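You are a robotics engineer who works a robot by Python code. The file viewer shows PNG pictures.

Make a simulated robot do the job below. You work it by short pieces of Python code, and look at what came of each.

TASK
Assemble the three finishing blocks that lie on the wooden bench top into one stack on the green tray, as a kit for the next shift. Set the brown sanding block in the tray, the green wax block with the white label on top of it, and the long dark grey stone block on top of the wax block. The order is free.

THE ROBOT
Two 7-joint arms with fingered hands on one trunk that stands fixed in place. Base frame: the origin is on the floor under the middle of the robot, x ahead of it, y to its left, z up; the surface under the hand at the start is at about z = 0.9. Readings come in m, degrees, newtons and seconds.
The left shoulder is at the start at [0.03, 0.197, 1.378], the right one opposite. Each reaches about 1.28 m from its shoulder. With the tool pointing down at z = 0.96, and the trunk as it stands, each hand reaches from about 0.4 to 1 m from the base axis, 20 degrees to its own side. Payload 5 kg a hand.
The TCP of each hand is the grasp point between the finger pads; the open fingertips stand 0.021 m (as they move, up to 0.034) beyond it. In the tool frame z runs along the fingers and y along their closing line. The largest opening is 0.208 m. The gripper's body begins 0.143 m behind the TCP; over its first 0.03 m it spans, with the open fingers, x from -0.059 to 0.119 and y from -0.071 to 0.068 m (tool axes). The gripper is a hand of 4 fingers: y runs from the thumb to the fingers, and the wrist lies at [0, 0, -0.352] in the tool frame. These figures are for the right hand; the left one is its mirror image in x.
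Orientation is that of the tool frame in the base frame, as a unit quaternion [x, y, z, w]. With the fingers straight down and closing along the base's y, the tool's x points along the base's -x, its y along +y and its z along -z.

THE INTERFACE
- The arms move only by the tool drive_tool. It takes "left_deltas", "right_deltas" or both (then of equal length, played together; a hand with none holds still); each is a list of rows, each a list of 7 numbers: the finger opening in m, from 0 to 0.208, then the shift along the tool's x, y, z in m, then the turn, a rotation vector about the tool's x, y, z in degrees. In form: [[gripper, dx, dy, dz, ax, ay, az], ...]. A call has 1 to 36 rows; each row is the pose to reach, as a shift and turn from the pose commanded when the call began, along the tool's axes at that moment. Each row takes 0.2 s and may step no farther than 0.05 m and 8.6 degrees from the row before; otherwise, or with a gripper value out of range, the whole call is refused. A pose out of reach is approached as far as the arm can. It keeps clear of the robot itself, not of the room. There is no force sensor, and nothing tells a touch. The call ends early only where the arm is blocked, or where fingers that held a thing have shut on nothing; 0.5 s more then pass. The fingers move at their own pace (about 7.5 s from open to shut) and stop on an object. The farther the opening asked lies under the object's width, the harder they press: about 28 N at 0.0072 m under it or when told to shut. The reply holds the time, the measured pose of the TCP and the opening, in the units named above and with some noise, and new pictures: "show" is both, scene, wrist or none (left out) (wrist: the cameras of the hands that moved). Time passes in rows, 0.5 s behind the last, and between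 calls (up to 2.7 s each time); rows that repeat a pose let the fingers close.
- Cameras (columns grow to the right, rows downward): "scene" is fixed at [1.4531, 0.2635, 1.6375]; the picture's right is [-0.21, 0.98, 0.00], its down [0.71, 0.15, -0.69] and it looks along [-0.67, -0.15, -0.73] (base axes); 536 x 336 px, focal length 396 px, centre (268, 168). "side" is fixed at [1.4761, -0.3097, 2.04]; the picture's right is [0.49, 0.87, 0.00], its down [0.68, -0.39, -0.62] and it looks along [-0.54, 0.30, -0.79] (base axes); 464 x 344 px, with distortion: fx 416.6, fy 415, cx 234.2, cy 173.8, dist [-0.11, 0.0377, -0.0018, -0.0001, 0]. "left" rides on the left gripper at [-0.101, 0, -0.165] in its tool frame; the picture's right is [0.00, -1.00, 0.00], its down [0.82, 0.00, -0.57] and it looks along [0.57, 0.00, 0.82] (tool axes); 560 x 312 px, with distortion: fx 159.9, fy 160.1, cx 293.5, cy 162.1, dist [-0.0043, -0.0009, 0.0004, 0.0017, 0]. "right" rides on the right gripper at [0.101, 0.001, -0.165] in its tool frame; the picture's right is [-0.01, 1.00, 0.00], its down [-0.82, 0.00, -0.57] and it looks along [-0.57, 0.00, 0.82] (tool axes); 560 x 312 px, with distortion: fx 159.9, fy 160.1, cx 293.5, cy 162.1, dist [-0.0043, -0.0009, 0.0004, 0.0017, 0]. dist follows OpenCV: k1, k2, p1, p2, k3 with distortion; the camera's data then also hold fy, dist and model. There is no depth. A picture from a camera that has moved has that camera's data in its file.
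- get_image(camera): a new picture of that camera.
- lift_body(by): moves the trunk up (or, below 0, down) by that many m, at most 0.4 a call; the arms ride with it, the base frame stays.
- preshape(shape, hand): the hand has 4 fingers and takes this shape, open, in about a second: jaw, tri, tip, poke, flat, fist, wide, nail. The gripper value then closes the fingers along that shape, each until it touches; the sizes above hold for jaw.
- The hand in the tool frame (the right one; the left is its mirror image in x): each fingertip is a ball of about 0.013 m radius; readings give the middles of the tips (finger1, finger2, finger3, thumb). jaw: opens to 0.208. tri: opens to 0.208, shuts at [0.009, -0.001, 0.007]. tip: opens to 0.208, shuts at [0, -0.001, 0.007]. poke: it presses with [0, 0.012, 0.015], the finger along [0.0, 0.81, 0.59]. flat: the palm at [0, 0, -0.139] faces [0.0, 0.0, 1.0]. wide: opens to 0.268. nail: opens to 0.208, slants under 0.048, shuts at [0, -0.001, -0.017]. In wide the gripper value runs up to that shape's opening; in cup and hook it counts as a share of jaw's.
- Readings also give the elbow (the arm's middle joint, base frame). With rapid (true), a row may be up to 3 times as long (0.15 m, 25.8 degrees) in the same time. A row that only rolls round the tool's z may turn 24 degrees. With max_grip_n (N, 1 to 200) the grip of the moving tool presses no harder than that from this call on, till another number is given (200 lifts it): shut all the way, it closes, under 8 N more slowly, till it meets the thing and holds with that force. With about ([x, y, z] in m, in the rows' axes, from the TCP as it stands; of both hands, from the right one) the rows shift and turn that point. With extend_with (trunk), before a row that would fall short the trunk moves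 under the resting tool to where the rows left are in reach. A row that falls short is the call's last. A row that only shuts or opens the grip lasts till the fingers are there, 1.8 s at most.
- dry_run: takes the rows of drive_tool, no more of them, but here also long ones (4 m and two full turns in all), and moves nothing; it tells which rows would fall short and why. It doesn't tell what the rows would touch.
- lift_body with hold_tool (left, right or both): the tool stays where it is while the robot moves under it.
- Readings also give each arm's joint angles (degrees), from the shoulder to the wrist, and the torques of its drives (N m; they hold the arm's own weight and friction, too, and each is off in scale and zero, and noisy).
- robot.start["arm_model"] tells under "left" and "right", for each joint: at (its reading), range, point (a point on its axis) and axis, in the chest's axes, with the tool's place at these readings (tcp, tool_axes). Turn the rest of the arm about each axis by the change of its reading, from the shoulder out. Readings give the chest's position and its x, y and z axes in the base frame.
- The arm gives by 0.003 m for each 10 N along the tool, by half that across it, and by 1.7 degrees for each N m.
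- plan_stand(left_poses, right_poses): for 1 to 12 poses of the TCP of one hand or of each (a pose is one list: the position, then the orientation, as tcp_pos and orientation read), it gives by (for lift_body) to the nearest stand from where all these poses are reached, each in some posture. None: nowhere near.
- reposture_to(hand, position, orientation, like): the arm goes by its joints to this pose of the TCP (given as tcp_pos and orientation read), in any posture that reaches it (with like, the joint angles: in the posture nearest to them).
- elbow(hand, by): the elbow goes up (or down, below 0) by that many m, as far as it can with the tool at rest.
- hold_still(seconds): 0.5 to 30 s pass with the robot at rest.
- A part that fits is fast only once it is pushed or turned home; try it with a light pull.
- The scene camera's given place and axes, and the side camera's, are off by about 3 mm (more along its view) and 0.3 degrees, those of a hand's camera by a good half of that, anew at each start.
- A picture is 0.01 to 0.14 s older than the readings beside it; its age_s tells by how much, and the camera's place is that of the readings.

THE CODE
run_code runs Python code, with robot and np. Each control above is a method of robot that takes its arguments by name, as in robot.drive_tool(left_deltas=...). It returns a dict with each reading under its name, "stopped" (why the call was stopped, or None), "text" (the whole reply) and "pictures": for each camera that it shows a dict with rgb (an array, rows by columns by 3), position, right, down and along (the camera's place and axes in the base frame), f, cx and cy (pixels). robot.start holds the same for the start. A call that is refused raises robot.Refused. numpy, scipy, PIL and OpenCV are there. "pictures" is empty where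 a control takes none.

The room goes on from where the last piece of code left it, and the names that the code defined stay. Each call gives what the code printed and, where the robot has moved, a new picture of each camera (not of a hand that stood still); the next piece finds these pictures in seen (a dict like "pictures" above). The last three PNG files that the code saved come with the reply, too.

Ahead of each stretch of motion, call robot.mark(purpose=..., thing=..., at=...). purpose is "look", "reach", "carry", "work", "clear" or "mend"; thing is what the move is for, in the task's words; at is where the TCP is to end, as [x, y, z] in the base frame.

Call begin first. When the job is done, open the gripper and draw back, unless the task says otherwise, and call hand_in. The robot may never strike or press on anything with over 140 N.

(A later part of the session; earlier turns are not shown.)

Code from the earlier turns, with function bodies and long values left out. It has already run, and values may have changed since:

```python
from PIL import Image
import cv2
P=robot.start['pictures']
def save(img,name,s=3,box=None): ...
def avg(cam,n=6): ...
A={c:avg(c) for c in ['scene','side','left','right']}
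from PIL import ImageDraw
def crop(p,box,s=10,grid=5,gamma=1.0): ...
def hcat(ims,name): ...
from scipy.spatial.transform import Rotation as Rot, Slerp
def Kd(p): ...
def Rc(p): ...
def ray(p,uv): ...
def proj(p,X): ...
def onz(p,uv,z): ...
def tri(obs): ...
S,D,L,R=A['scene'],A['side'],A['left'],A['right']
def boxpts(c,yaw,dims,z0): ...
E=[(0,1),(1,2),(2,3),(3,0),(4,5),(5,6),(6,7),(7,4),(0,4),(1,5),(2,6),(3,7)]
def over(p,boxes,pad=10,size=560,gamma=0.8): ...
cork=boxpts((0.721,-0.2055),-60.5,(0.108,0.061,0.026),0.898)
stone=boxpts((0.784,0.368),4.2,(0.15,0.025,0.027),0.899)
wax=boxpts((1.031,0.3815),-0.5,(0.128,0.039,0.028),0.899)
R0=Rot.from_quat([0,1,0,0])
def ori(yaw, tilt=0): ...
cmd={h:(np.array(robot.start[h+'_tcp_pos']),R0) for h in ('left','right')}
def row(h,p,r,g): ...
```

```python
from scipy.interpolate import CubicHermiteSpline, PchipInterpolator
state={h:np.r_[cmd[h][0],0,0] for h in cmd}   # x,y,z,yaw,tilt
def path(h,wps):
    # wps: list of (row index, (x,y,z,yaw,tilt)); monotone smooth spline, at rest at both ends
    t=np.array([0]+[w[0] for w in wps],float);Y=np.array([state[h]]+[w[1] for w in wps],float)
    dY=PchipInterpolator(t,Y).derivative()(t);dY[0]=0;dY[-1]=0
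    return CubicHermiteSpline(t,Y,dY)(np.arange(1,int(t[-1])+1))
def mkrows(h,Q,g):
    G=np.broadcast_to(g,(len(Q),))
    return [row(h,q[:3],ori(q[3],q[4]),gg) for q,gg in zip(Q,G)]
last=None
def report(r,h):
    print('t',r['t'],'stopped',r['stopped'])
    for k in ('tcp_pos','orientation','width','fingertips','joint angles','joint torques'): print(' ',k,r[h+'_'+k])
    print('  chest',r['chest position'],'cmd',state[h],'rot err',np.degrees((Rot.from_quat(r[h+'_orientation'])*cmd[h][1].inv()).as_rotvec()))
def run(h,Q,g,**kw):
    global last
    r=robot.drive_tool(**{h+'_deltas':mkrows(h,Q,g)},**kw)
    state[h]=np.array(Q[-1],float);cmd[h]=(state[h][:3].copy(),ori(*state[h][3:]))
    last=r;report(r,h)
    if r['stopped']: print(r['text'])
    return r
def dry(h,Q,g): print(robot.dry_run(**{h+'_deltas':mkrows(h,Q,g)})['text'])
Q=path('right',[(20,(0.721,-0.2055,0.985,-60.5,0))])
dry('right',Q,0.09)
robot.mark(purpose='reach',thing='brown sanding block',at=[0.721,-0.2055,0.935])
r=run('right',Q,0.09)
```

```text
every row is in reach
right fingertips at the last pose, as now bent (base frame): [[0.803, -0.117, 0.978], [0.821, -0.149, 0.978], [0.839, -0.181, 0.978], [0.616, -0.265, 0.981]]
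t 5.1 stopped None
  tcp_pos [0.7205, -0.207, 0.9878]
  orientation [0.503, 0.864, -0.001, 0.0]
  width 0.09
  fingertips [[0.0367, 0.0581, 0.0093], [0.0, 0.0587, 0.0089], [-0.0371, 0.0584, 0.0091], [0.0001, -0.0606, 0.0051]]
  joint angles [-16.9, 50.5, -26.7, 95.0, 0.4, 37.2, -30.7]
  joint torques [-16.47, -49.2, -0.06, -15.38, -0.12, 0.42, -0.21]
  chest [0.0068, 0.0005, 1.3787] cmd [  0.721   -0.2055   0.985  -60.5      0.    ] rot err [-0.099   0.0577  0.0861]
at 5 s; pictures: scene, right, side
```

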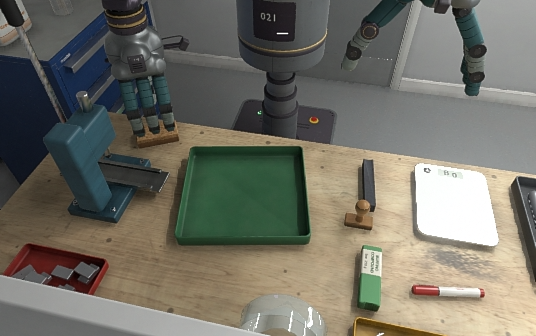

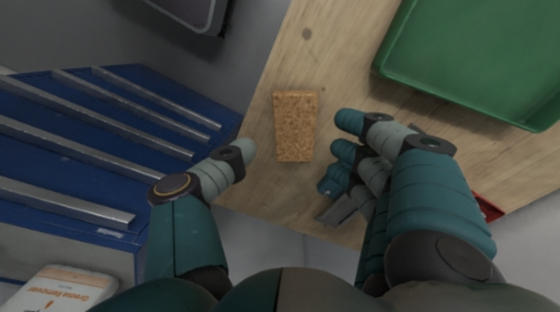

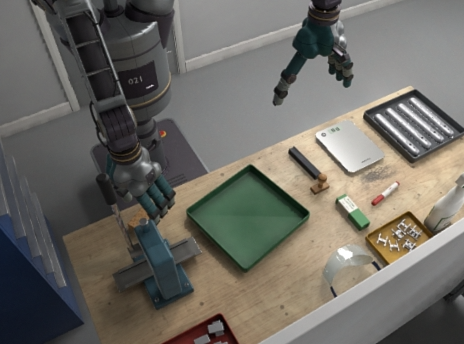

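```python
R1=avg('right',4);print(R1['position'],seen['right']['position'],R['position'],P['right']['position'])
for i in range(3): print(robot.get_image(camera='right')['pictures']['right']['position'])
print(robot.dry_run(right_deltas=[[0.09,0,0,0,0,0,0]],left_deltas=[[0.208,0,0,0,0,0,0]])['text'])
cork=boxpts((0.721,-0.2055),-60.5,(0.105,0.06,0.025),0.899)
hcat([over(R1,[cork],size=800),crop(R1,(255,20,335,175),6)],'a.png')
```

```text
[ 0.6711 -0.1196  1.1509] [ 0.6711 -0.1196  1.1509] [ 0.6483 -0.1632  1.2664] [ 0.6483 -0.1632  1.2664]
[ 0.6711 -0.1196  1.1509]
[ 0.6711 -0.1196  1.1509]
[ 0.6711 -0.1196  1.1509]
every row is in reach
left fingertips at the last pose, as now bent (base frame): [[0.751, 0.508, 1.193], [0.714, 0.508, 1.193], [0.677, 0.508, 1.193], [0.714, 0.271, 1.195]]
right fingertips at the last pose, as now bent (base frame): [[0.752, -0.145, 0.978], [0.77, -0.178, 0.978], [0.789, -0.21, 0.978], [0.668, -0.236, 0.982]]
at 5 s; pictures: scene, side, a.png
```

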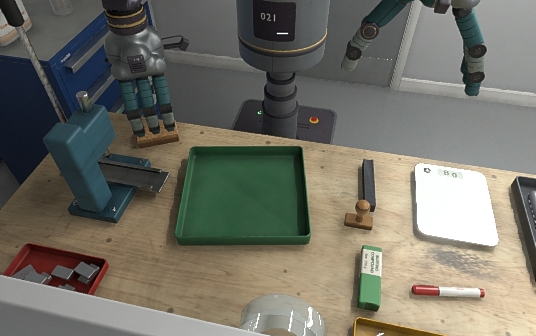

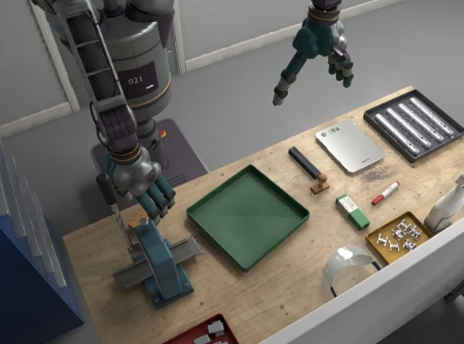

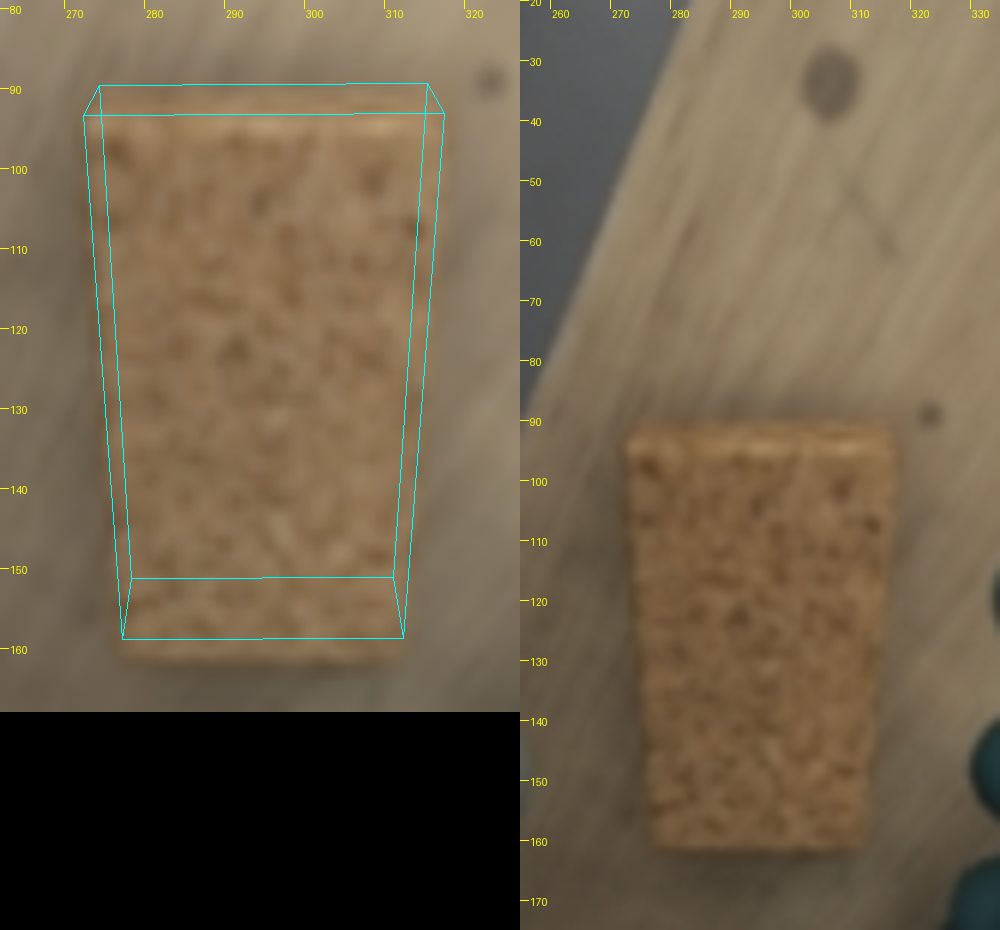

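```python
print('knot1',tri([(R1,(306.7,34)),(R,(327.3,67.5))]))
print('knot2',tri([(R1,(323.3,89)),(R,(305,96.5))]))
print('knot1',tri([(R1,(306.7,34)),(S,(201.8,132.8)),(D,(172.3,196.6))]))
print('knot2',tri([(R1,(323.3,89)),(S,(180.7,143.5)),(D,(167.7,213.7))]))
print('spot',tri([(R1,(276.3,97.7)),(R,(287,68.7))]))
for z in (0.922,0.925,0.928):
    pts=np.array([onz(R1,uv,z) for uv in [(272.3,94),(318,93.5),(312.5,161.7),(277,161.7)]]);print(z,pts.mean(0),np.linalg.norm(pts-np.roll(pts,1,0),axis=1))
S1=avg('scene',4);D1=avg('side',4)
def tips(r,h): return np.array(r[h+'_tcp_pos'])+Rot.from_quat(r[h+'_orientation']).apply(r[h+'_fingertips'])
def overtips(p,T,pad=15,size=600):
    uv=proj(p,T);H,W=p['rgb'].shape[:2]
    box=(max(0,int(uv[:,0].min()-pad)),max(0,int(uv[:,1].min()-pad)),min(W,int(uv[:,0].max()+pad)),min(H,int(uv[:,1].max()+pad)))
    s=max(1,int(size/max(box[2]-box[0],box[3]-box[1])))
    im=crop(p,box,s,gamma=0.7);d=ImageDraw.Draw(im)
    for X,q in zip(T,(uv-box[:2])*s):
        rr=0.013*p['f']/((X-p['position'])@p['along'])*s
        d.ellipse([q[0]-rr,q[1]-rr,q[0]+rr,q[1]+rr],outline='yellow')
    return im
hcat([overtips(S1,tips(r,'right')),overtips(D1,tips(r,'right')),overtips(R1,tips(r,'right'),25)],'a.png')
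```

```text
knot1 (array([ 0.6757, -0.0971,  0.9002]), [[-0.3, -0.6], [-0.2, 0.4]])
knot2 (array([ 0.7296, -0.1388,  0.9023]), [[-0.3, -0.2], [0.0, 0.3]])
knot1 (array([ 0.6757, -0.0959,  0.8983]), [[0.2, -1.6], [-0.6, 0.2], [-0.0, -0.1]])
knot2 (array([ 0.7306, -0.1375,  0.899 ]), [[0.4, -1.1], [-0.6, 0.3], [-0.1, -0.2]])
spot (array([ 0.6752, -0.1757,  0.9287]), [[-0.3, -0.3], [-0.1, 0.3]])
0.922 [ 0.723  -0.2091  0.922 ] [0.111  0.0615 0.1115 0.0619]
0.925 [ 0.7223 -0.2079  0.925 ] [0.1096 0.0607 0.1101 0.0611]
0.928 [ 0.7217 -0.2068  0.928 ] [0.1081 0.0599 0.1086 0.0603]
at 5 s; pictures: a.png
```

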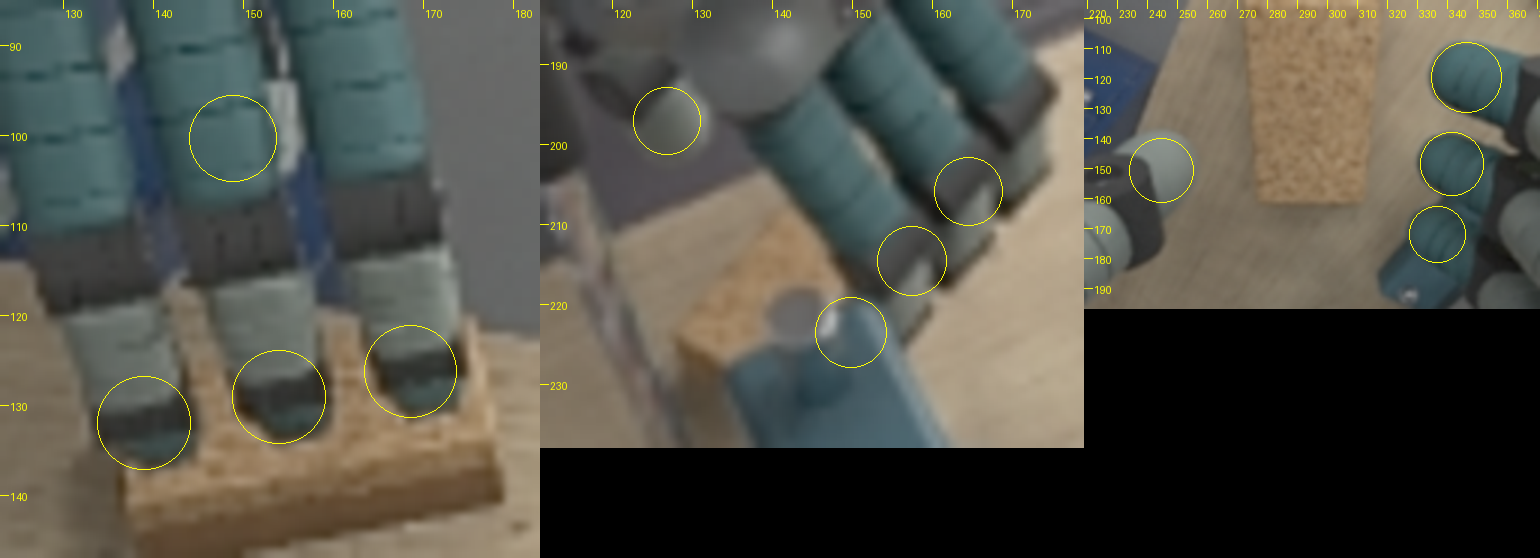

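```python
robot.mark(purpose='reach',thing='brown sanding block',at=[0.722,-0.206,0.924])
Q=path('right',[(7,(0.7228,-0.2053,0.922,-60.5,0))])
Q=np.vstack([Q,Q[-1:],Q[-1:]])
r=run('right',Q,[0.076]*7+[0.045]*2,max_grip_n=15)
```

```text
t 11.8 stopped None
  tcp_pos [0.7184, -0.2083, 0.9421]
  orientation [0.504, 0.863, -0.032, -0.015]
  width 0.0665
  fingertips [[0.0369, 0.0397, 0.0085], [-0.0002, 0.0393, 0.0071], [-0.0368, 0.0401, 0.0085], [0.0004, -0.0487, 0.0029]]
  joint angles [-16.3, 57.0, -27.6, 90.1, 1.1, 39.5, -30.0]
  joint torques [-12.39, -29.64, 4.08, -12.06, 2.0, -5.61, -0.01]
  chest [0.0019, 0.0018, 1.3757] cmd [  0.7228  -0.2053   0.922  -60.5      0.    ] rot err [-2.3021  3.3328 -0.0706]
at 12 s; pictures: scene, right, side
```

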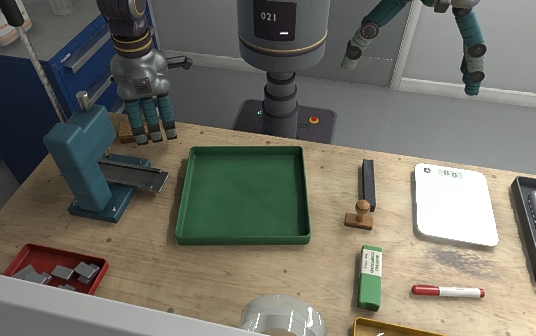

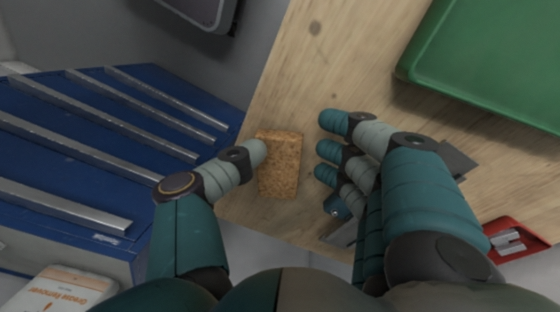

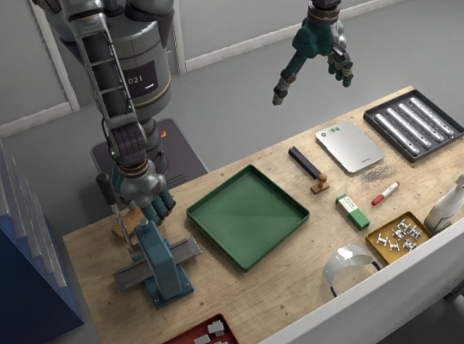

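```python
print(r['text'])
S2,D2,R2,L2=[avg(c,4) for c in ('scene','side','right','left')]
print(tips(r,'right'))
cork=boxpts((0.7218,-0.207),-60.5,(0.108,0.06,0.027),0.9)
hcat([crop(S2,(40,0,220,200),5,gamma=0.7),crop(D2,(80,110,210,290),5,gamma=0.7)],'a.png')
hcat([over(R2,[cork],pad=90,size=1000),crop(L2,(470,20,560,160),7,gamma=0.7)],'b.png')
hcat([over(S2,[cork],pad=25,size=800),over(D2,[cork],pad=25,size=800)],'c.png')
```

```text
t: 11.8
left_tcp_pos: [0.7132, 0.3924, 1.1988]
left_orientation: [0.0, 1.0, -0.001, 0.0]
left_width: 0.2078
left_shape: jaw
left_fingertips: [[-0.0366, 0.117, 0.0084], [0.0003, 0.1163, 0.0077], [0.0366, 0.1167, 0.0087], [-0.0004, -0.1197, 0.0059]]
left_joint angles: [3.6, 30.5, -9.4, 86.4, -17.1, 60.4, 86.5]
left_joint torques: [-14.51, -44.82, 7.61, -17.88, 0.3, -0.07, 0.15]
left_elbow: [0.3081, 0.3537, 1.7381]
right_tcp_pos: [0.7184, -0.2083, 0.9421]
right_orientation: [0.504, 0.863, -0.032, -0.015]
right_width: 0.0665
right_shape: jaw
right_fingertips: [[0.0369, 0.0397, 0.0085], [-0.0002, 0.0393, 0.0071], [-0.0368, 0.0401, 0.0085], [0.0004, -0.0487, 0.0029]]
right_joint angles: [-16.3, 57.0, -27.6, 90.1, 1.1, 39.5, -30.0]
right_joint torques: [-12.39, -29.64, 4.08, -12.06, 2.0, -5.61, -0.01]
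right_elbow: [0.4423, -0.1824, 1.6272]
right joints allow a turn about the tool's z of: [250.0, -180.0]
trunk travel left (down, up): [-0.23, 0.26]
chest position: [0.0019, 0.0018, 1.3757]
chest axes: [[1.0, 0.0, -0.0016], [0.0, 1.0, -0.0013], [0.0016, 0.0013, 1.0]]
[[ 0.7343 -0.1571  0.9306]
 [ 0.7522 -0.1895  0.9323]
 [ 0.7708 -0.221   0.931 ]
 [ 0.6757 -0.2319  0.9426]]
at 17 s; pictures: a.png, b.png, c.png
```

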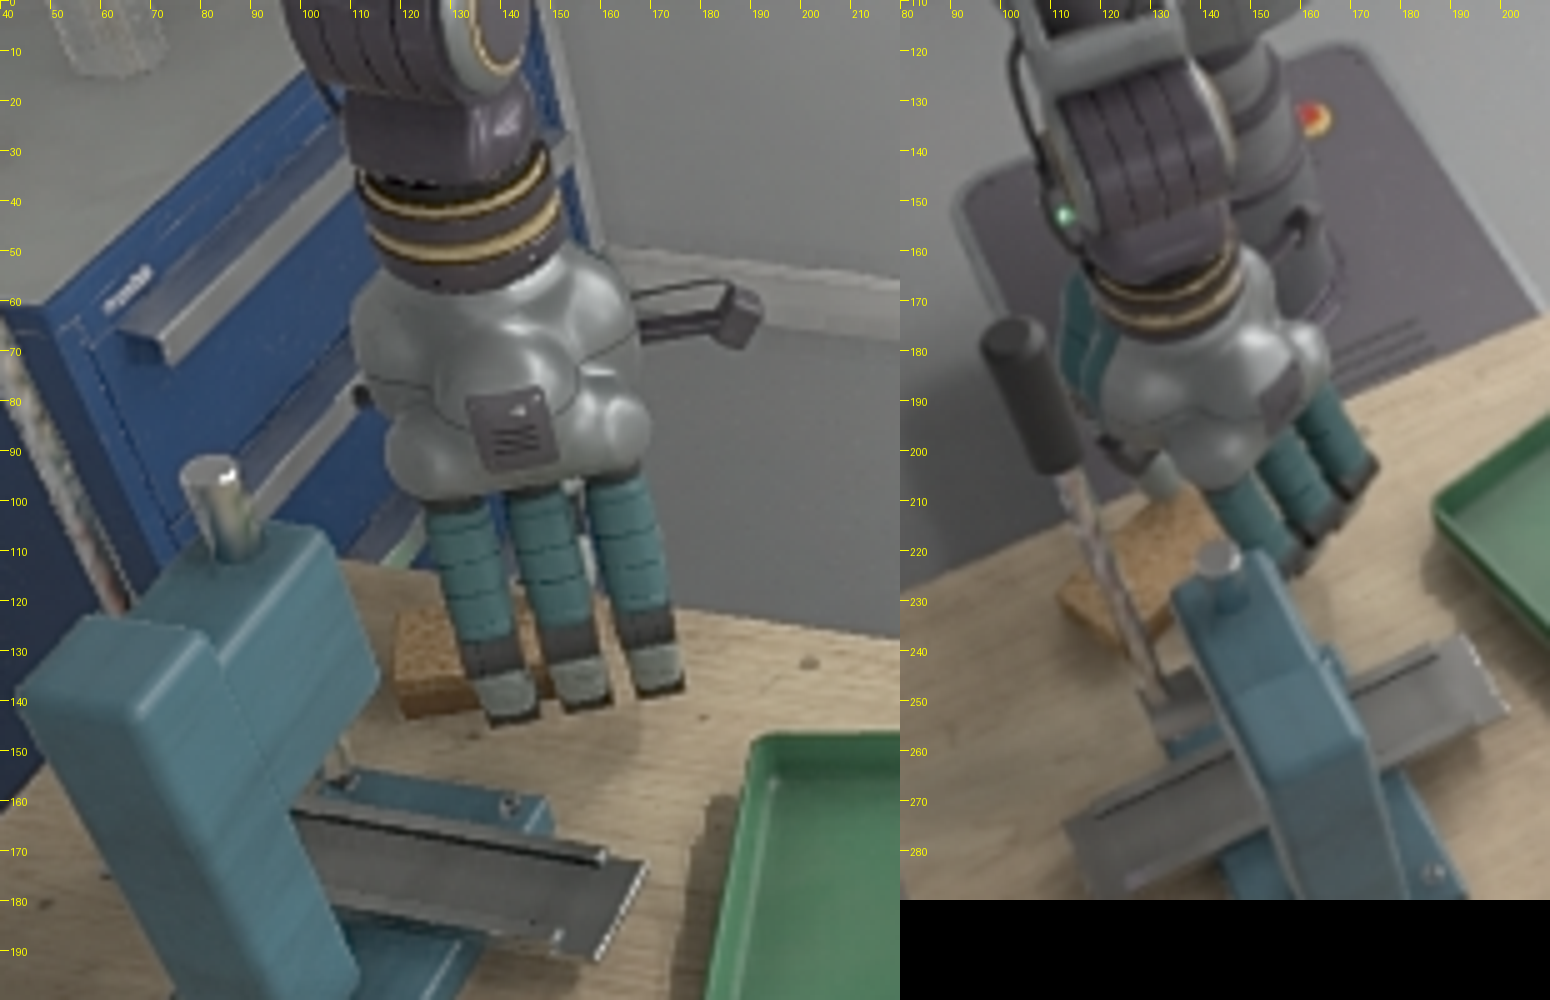

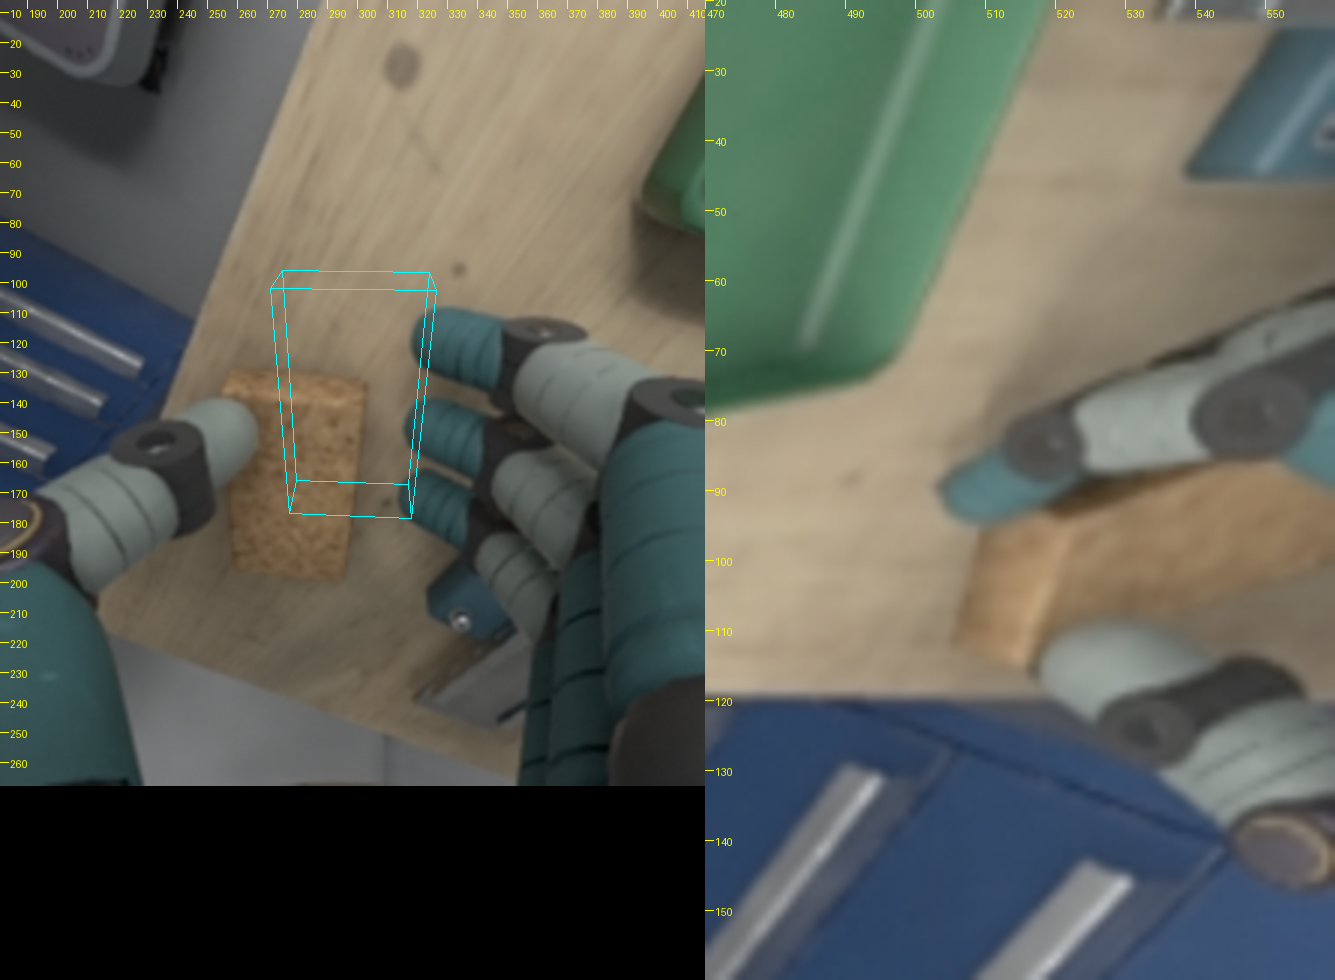

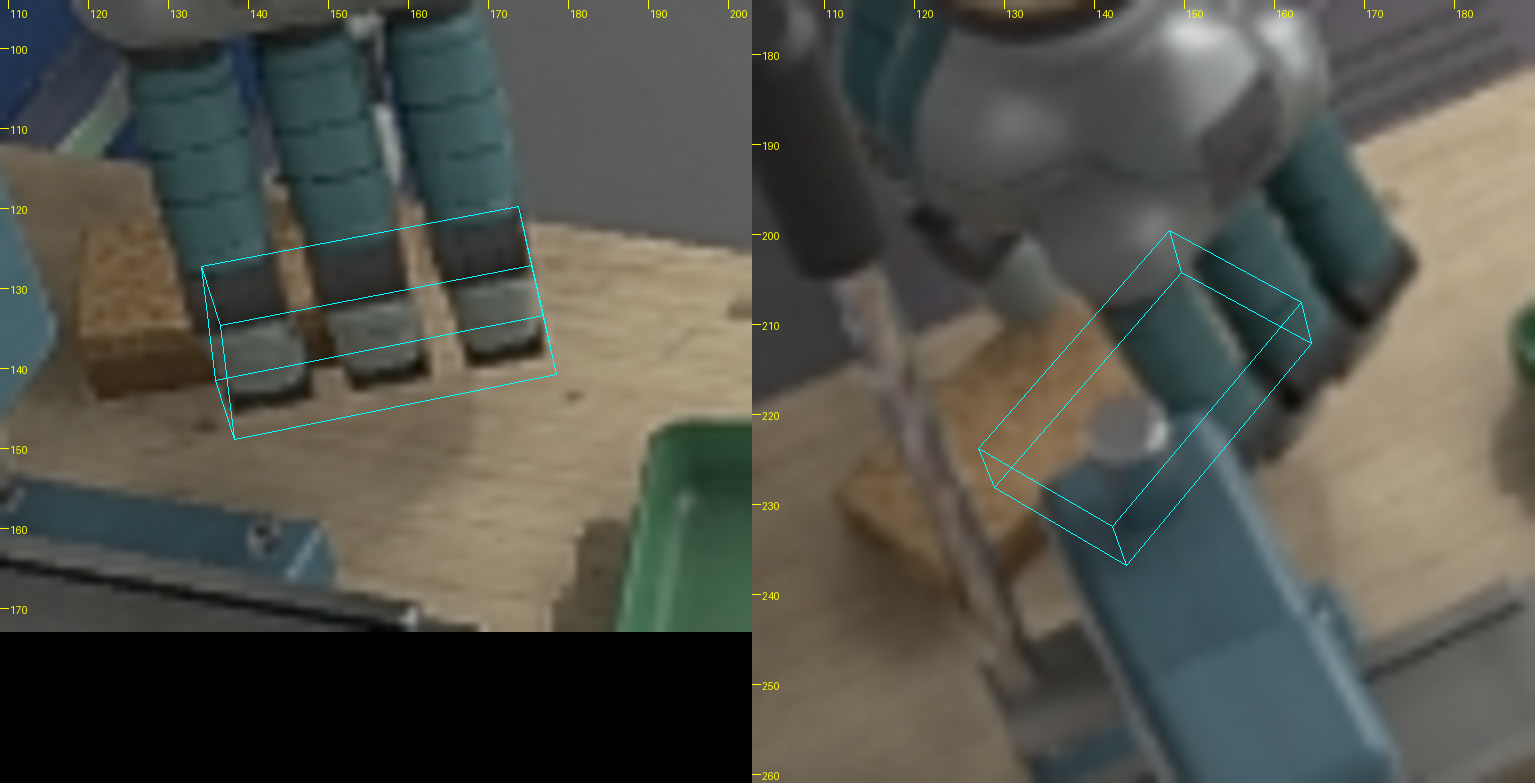

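```python
for z in (0.926,0.928):
    pts=np.array([onz(R2,uv,z) for uv in [(254,135),(303,138),(295,199.5),(257.5,196.5)]]);print(z,pts,pts.mean(0),np.linalg.norm(pts-np.roll(pts,1,0),axis=1))
    d=pts[2]+pts[3]-pts[0]-pts[1];print(np.degrees(np.arctan2(d[1],d[0])))
c=pts.mean(0);yw=np.degrees(np.arctan2(d[1],d[0]))
cork=boxpts(c,yw,(0.108,0.06,0.027),0.9)
hcat([over(S2,[cork],pad=15),over(D2,[cork],pad=15),over(R2,[cork],pad=15)],'c.png')
```

```text
0.926 [[ 0.6667 -0.2229  0.926 ]
 [ 0.7217 -0.1946  0.926 ]
 [ 0.7685 -0.2977  0.926 ]
 [ 0.7125 -0.3263  0.926 ]] [ 0.7174 -0.2604  0.926 ] [0.1131 0.0619 0.1133 0.0629]
-65.84788547867021
0.928 [[ 0.6668 -0.2217  0.928 ]
 [ 0.7212 -0.1937  0.928 ]
 [ 0.7675 -0.2957  0.928 ]
 [ 0.7121 -0.3239  0.928 ]] [ 0.7169 -0.2588  0.928 ] [0.1118 0.0612 0.112  0.0622]
-65.84788547867018
at 17 s; pictures: c.png
```

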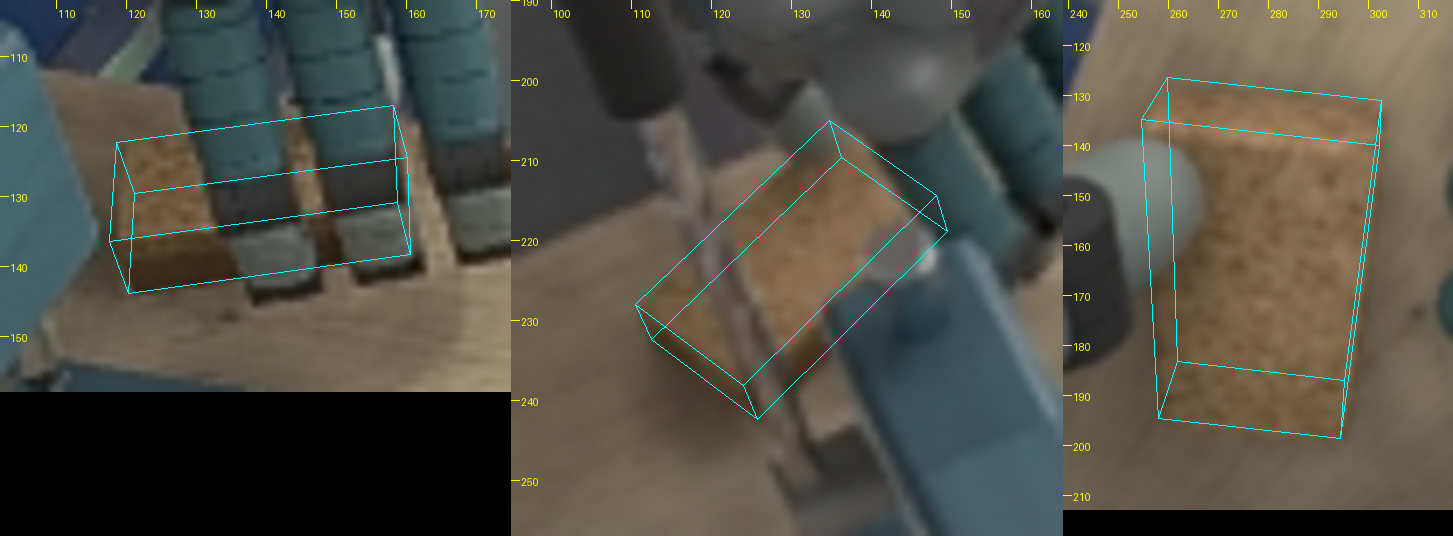

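```python
txt=robot.dry_run(right_deltas=[[0.067,0,0,0,0,0,0]])['text'];print(txt)
import ast
T=np.array(ast.literal_eval(txt.split('(base frame): ')[1].strip()))
est=(T-cmd['right'][1].apply(r['right_fingertips'])).mean(0);print(est)
if np.linalg.norm(est-cmd['right'][0])<0.004:
    robot.mark(purpose='mend',thing='brown sanding block',at=[0.716,-0.258,0.968])
    Q=path('right',[(4,(0.7228,-0.2053,0.962,-60.5,0)),(10,(0.7172,-0.2565,0.966,-65.8,0))])
    r=run('right',Q,[0.067]*3+[0.09]*7)
```

```text
every row is in reach
right fingertips at the last pose, as now bent (base frame): [[0.738, -0.154, 0.916], [0.757, -0.186, 0.916], [0.775, -0.219, 0.916], [0.68, -0.23, 0.922]]
[ 0.7222 -0.206   0.9243]
t 21.4 stopped None
  tcp_pos [0.717, -0.2574, 0.9675]
  orientation [0.543, 0.84, -0.001, -0.001]
  width 0.0885
  fingertips [[0.0361, 0.0575, 0.0075], [-0.0002, 0.0578, 0.0078], [-0.0375, 0.0577, 0.0085], [-0.0001, -0.0596, 0.0055]]
  joint angles [-12.8, 50.8, -27.5, 94.9, 1.8, 35.8, -30.7]
  joint torques [-16.81, -48.45, -0.69, -16.18, -0.08, 0.36, -0.16]
  chest [0.0062, 0.0013, 1.3753] cmd [  0.7172  -0.2565   0.966  -65.8      0.    ] rot err [-0.034   0.1584  0.0404]
at 21 s; pictures: scene, right, side
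```

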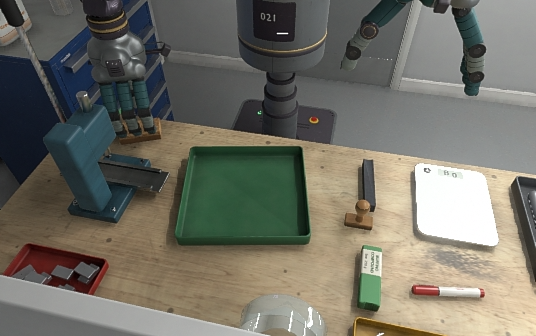

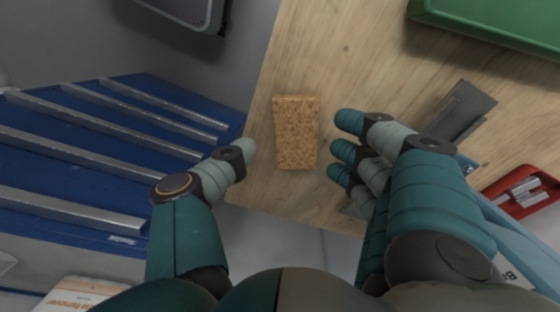

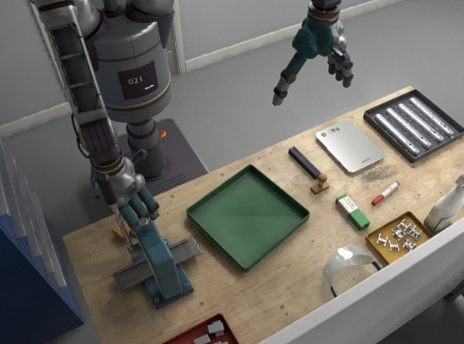

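```python
R3=avg('right',4)
cork=boxpts((0.7165,-0.258),-65.8,(0.108,0.06,0.028),0.9)
hcat([over(R3,[cork],pad=15,size=800),over(seen['right'],[cork],pad=15,size=800)],'c.png')
```

```text
at 21 s; pictures: c.png
```

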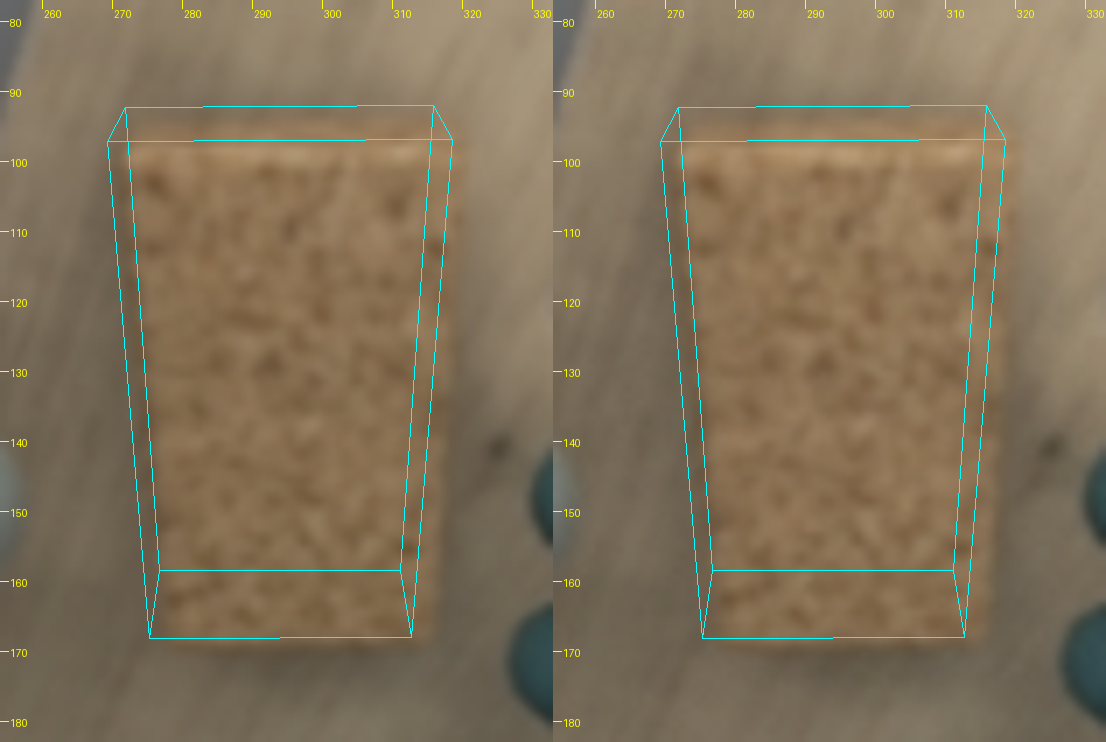

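```python
robot.mark(purpose='reach',thing='brown sanding block',at=[0.7205,-0.2588,0.9245])
Q=path('right',[(6,(0.721,-0.2578,0.9228,-65.8,0))])
r=run('right',Q,0.078)
if abs(r['right_tcp_pos'][2]-0.9245)<0.003 and not r['stopped']:
    r=run('right',Q[-1:],0.045,max_grip_n=15)
```

```text
t 23.1 stopped None
  tcp_pos [0.7189, -0.2583, 0.9242]
  orientation [0.543, 0.84, -0.002, 0.0]
  width 0.0783
  fingertips [[0.0372, 0.0518, 0.0082], [-0.0002, 0.0516, 0.0077], [-0.0372, 0.0523, 0.0079], [0.0002, -0.0553, 0.0056]]
  joint angles [-11.0, 54.9, -27.0, 93.3, 3.2, 33.1, -31.9]
  joint torques [-16.41, -51.22, -0.4, -14.07, 0.0, 0.29, -0.06]
  chest [0.0062, 0.0014, 1.3754] cmd [  0.721   -0.2578   0.9228 -65.8      0.    ] rot err [-0.1924  0.1245  0.0404]
t 24.2 stopped None
  tcp_pos [0.719, -0.2582, 0.9238]
  orientation [0.543, 0.84, -0.002, 0.0]
  width 0.059
  fingertips [[0.0376, 0.0423, 0.0079], [-0.0003, 0.0417, 0.0085], [-0.0372, 0.0419, 0.008], [0.0003, -0.0441, 0.0049]]
  joint angles [-11.0, 54.9, -27.0, 93.3, 3.2, 33.1, -31.9]
  joint torques [-16.53, -51.32, -1.0, -13.99, -0.17, 0.42, -0.08]
  chest [0.0063, 0.0014, 1.3754] cmd [  0.721   -0.2578   0.9228 -65.8      0.    ] rot err [-0.1924  0.1245  0.0404]
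at 24 s; pictures: scene, right, side
```

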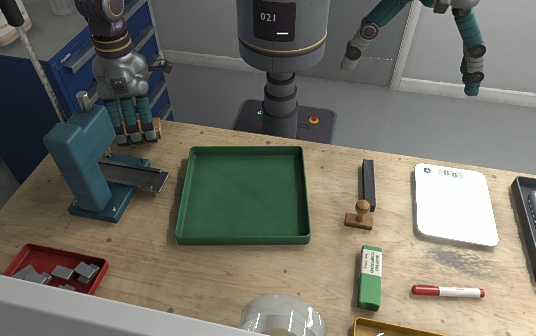

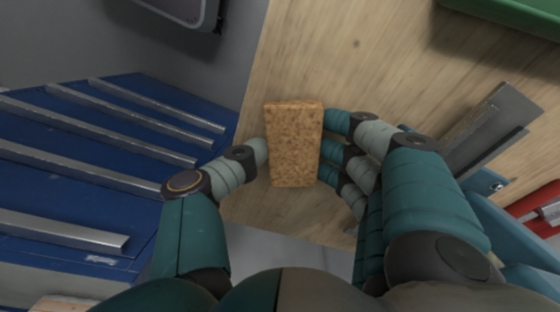

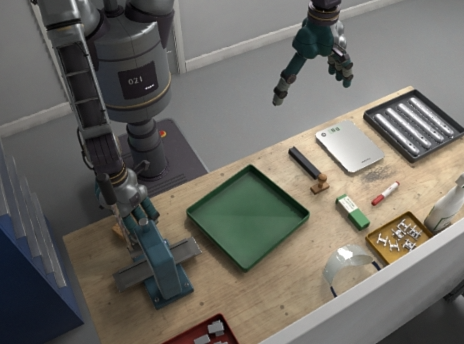

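```python
Rg=avg('right',3)
Q=path('right',[(5,(0.722,-0.245,0.98,-63,0)),(12,(0.775,-0.06,1.0,-22,0)),(18,(0.847,0.072,0.972,11,0)),(22,(0.85,0.078,0.935,12.7,0))])
dry('right',Q,0.045)
robot.mark(purpose='carry',thing='brown sanding block',at=[0.85,0.078,0.927])
r=run('right',Q,0.045)
```

```text
every row is in reach
right fingertips at the last pose, as now bent (base frame): [[0.804, 0.11, 0.929], [0.84, 0.118, 0.929], [0.876, 0.126, 0.929], [0.859, 0.034, 0.932]]
t 29.1 stopped None
  tcp_pos [0.8496, 0.079, 0.9367]
  orientation [-0.11, 0.994, -0.001, 0.0]
  width 0.0583
  fingertips [[0.0371, 0.0409, 0.0085], [0.0005, 0.0408, 0.008], [-0.0372, 0.0407, 0.008], [0.0003, -0.0441, 0.0049]]
  joint angles [-18.8, 76.2, -6.9, 53.3, -15.1, 57.2, -76.9]
  joint torques [-19.37, -63.56, 3.8, -19.42, -0.12, 0.42, -0.02]
  chest [0.0067, 0.0029, 1.3768] cmd [ 0.85   0.078  0.935 12.7    0.   ] rot err [-0.1139 -0.0127 -0.0702]
at 29 s; pictures: scene, right, side
```

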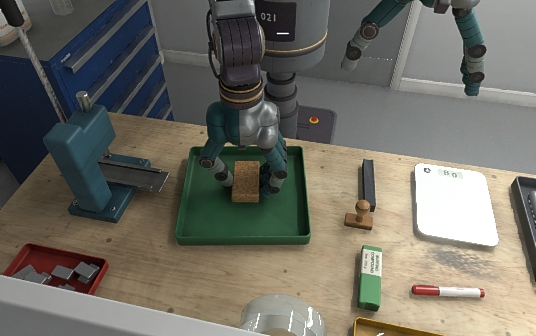

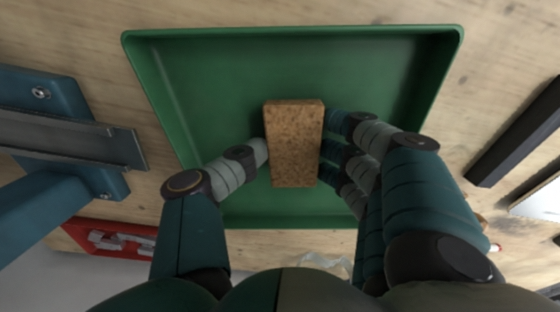

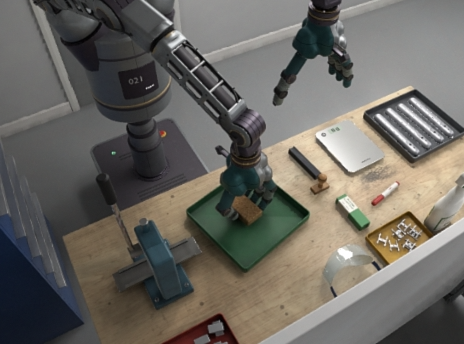

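```python
Q=path('right',[(4,(0.85,0.078,0.9245,12.7,0))])
r=run('right',Q,0.045)
```

```text
t 30.3 stopped None
  tcp_pos [0.8492, 0.0778, 0.9282]
  orientation [-0.11, 0.994, 0.0, 0.001]
  width 0.0583
  fingertips [[0.0371, 0.0409, 0.0085], [0.0005, 0.0408, 0.008], [-0.0372, 0.0407, 0.008], [0.0003, -0.0441, 0.0049]]
  joint angles [-18.4, 77.0, -6.8, 52.7, -15.2, 56.8, -77.0]
  joint torques [-18.5, -60.09, 2.83, -18.92, -0.05, 0.71, -0.16]
  chest [0.0063, 0.0028, 1.3769] cmd [ 0.85    0.078   0.9245 12.7     0.    ] rot err [ 0.0127 -0.1139 -0.0702]
at 30 s; pictures: scene, right, side
```

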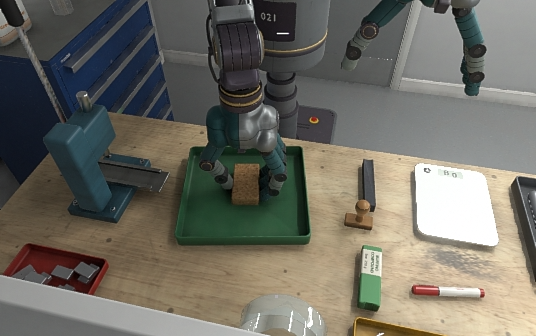

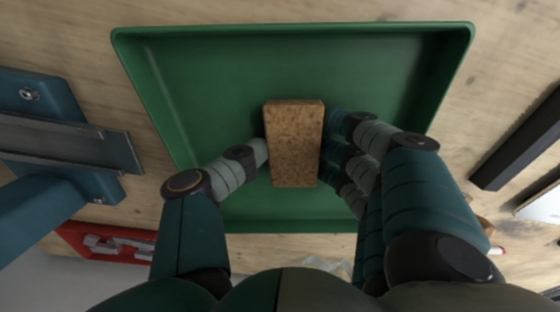

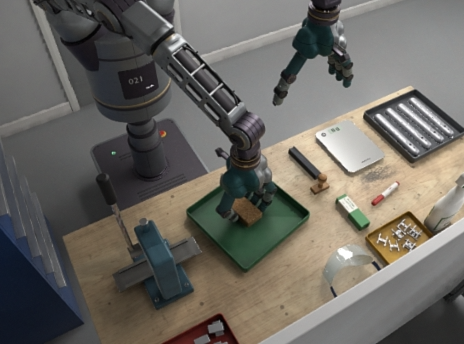

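```python
robot.mark(purpose='clear',thing='brown sanding block',at=[0.70,-0.17,1.09])
Q=path('right',[(5,(0.845,0.074,0.99,12.7,0)),(17,(0.70,-0.17,1.09,12.7,0))])
Q=np.vstack([state['right'],Q])
r=run('right',Q,0.085)
```

```text
t 35.3 stopped None
  tcp_pos [0.6985, -0.17, 1.0926]
  orientation [-0.11, 0.994, 0.001, 0.001]
  width 0.0854
  fingertips [[0.0369, 0.0551, 0.0082], [0.0003, 0.0556, 0.0089], [-0.037, 0.0559, 0.008], [0.0, -0.0579, 0.0043]]
  joint angles [-12.0, 38.6, -10.9, 98.6, -18.5, 45.7, -86.0]
  joint torques [-15.96, -46.62, 5.88, -17.21, -0.13, 0.5, 0.01]
  chest [0.0046, 0.0014, 1.3766] cmd [ 0.7  -0.17  1.09 12.7   0.  ] rot err [ 0.1266 -0.1012 -0.0702]
at 35 s; pictures: scene, right, side
```

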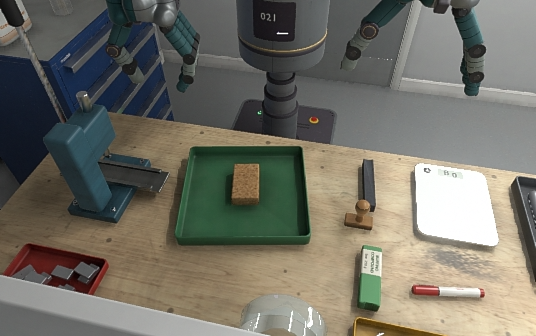

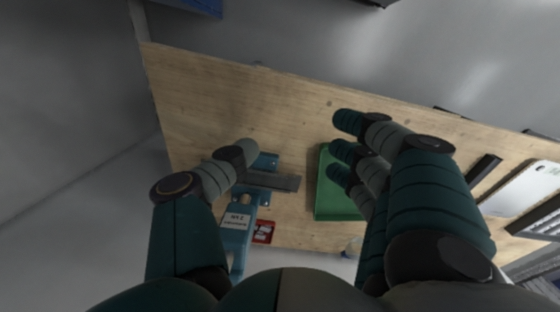

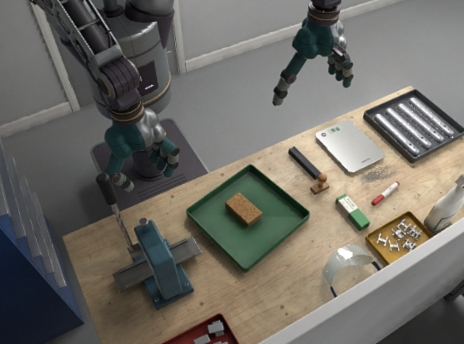

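```python
robot.mark(purpose='reach',thing='green wax block',at=[1.031,0.3815,0.923])
r=robot.preshape(shape='tip',hand='left');report(r,'left')
S3,D3=avg('scene',4),avg('side',4)
cork=boxpts((0.851,0.077),12.7,(0.108,0.06,0.028),0.903)
hcat([over(S3,[cork],size=450),over(D3,[cork],size=450),over(S3,[wax],size=450),over(D3,[wax],size=450)],'c.png')
def cmd_actual(h,r):
    txt=robot.dry_run(**{h+'_deltas':[[min(0.208,max(0,r[h+'_width'])),0,0,0,0,0,0]]})['text']
    T=np.array(ast.literal_eval(txt.split('(base frame): ')[1].strip()))
    return (T-cmd[h][1].apply(r[h+'_fingertips'])).mean(0)
print(cmd_actual('left',r),cmd['left'][0])
for t in (18,19,20):
    Q=path('left',[(24,(1.008,0.3815,0.985,-0.5,t)),(30,(1.031,0.3815,0.921,-0.5,t))]);dry('left',Q,0.07)
    Q=path('left',[(24,(1.031,0.3815,0.921,-0.5,t)),(30,(1.025,0.3815,1.0,-0.5,t))]);dry('left',Q,0.07)
```

```text
t 36.2 stopped None
  tcp_pos [0.715, 0.3923, 1.1994]
  orientation [0.0, 1.0, 0.0, -0.001]
  width 0.2079
  fingertips [[-0.0372, 0.1627, -0.0172], [0.0003, 0.1163, 0.0077], [0.0371, 0.1622, -0.0174], [-0.0004, -0.1197, 0.0059]]
  joint angles [3.6, 30.1, -9.4, 86.8, -17.2, 60.2, 86.6]
  joint torques [-14.14, -43.52, 7.54, -17.88, 0.22, 0.05, 0.07]
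  chest [0.0048, 0.0015, 1.3766] cmd [0.715  0.3918 1.1977 0.     0.    ] rot err [0.     0.1146 0.    ]
[0.7139 0.3909 1.2007] [0.715  0.3918 1.1977]
every row is in reach
left fingertips at the last pose, as now bent (base frame): [[1.061, 0.542, 0.952], [1.033, 0.498, 0.916], [0.991, 0.543, 0.929], [1.031, 0.261, 0.918]]
every row is in reach
left fingertips at the last pose, as now bent (base frame): [[1.055, 0.542, 1.031], [1.027, 0.498, 0.995], [0.985, 0.543, 1.008], [1.025, 0.261, 0.997]]
every row is in reach
left fingertips at the last pose, as now bent (base frame): [[1.061, 0.542, 0.952], [1.033, 0.498, 0.916], [0.991, 0.543, 0.928], [1.031, 0.261, 0.918]]
every row is in reach
left fingertips at the last pose, as now bent (base frame): [[1.055, 0.542, 1.031], [1.027, 0.498, 0.995], [0.985, 0.543, 1.007], [1.025, 0.261, 0.997]]
every row is in reach
left fingertips at the last pose, as now bent (base frame): [[1.06, 0.542, 0.953], [1.034, 0.498, 0.916], [0.991, 0.543, 0.927], [1.031, 0.261, 0.918]]
every row is in reach
left fingertips at the last pose, as now bent (base frame): [[1.054, 0.542, 1.032], [1.028, 0.498, 0.995], [0.985, 0.543, 1.006], [1.025, 0.261, 0.997]]
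at 36 s; pictures: scene, side, c.png
```

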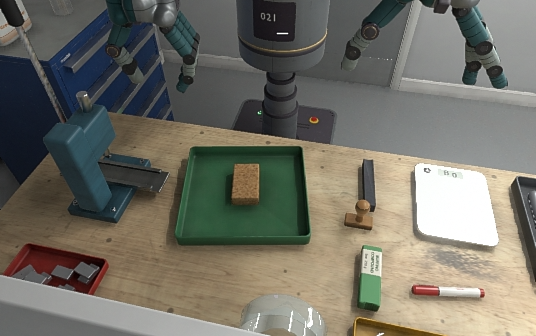

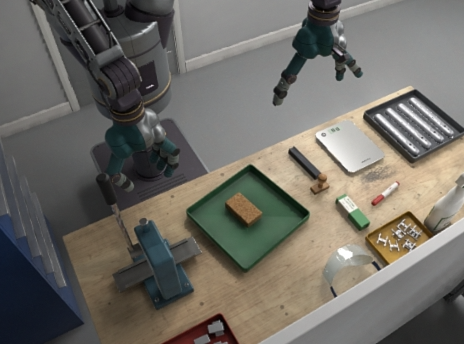

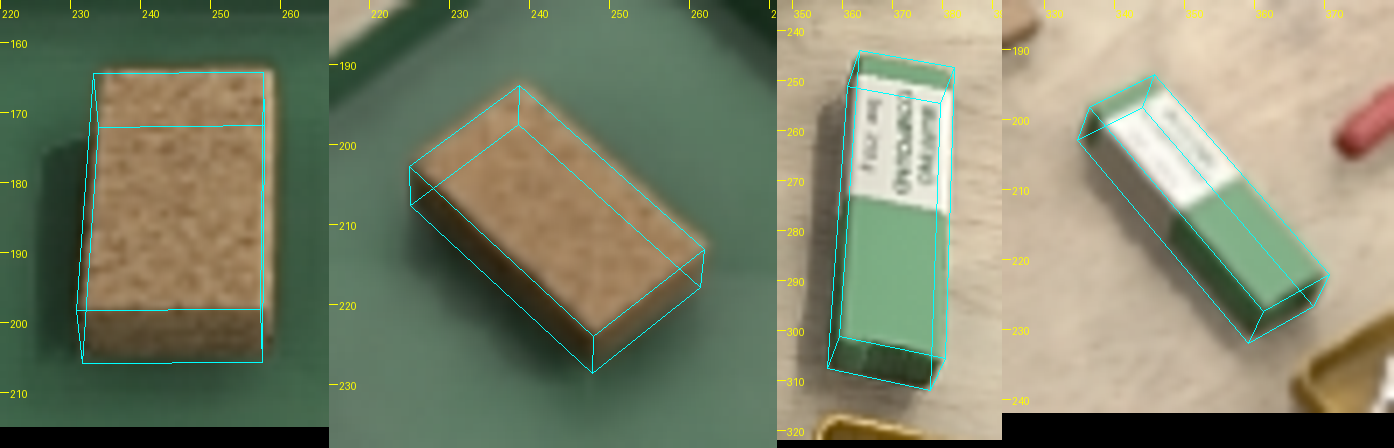

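```python
state['left'][:3]=[0.7142,0.3913,1.2002];cmd['left']=(state['left'][:3].copy(),R0)
robot.mark(purpose='reach',thing='green wax block',at=[1.029,0.380,0.923])
Q=path('left',[(23,(1.014,0.380,0.975,-0.5,19))])
r=run('left',Q,0.072)
L4=avg('left',4)
hcat([over(L4,[wax],pad=15,size=900)],'c.png')
```

```text
t 41.4 stopped None
  tcp_pos [1.0154, 0.3804, 0.9723]
  orientation [0.003, 0.987, 0.001, 0.163]
  width 0.0711
  fingertips [[-0.0378, 0.1611, -0.0163], [0.0005, 0.0479, 0.0074], [0.0368, 0.1614, -0.0173], [0.0003, -0.0514, 0.0058]]
  joint angles [10.3, 69.3, -6.6, 43.3, -12.2, 45.0, 81.7]
  joint torques [-20.31, -62.8, 5.1, -19.97, 0.27, -1.49, -0.02]
  chest [0.0068, -0.0, 1.376] cmd [ 1.014  0.38   0.975 -0.5   19.   ] rot err [0.1708 0.2441 0.18  ]
at 41 s; pictures: scene, left, side, c.png
```

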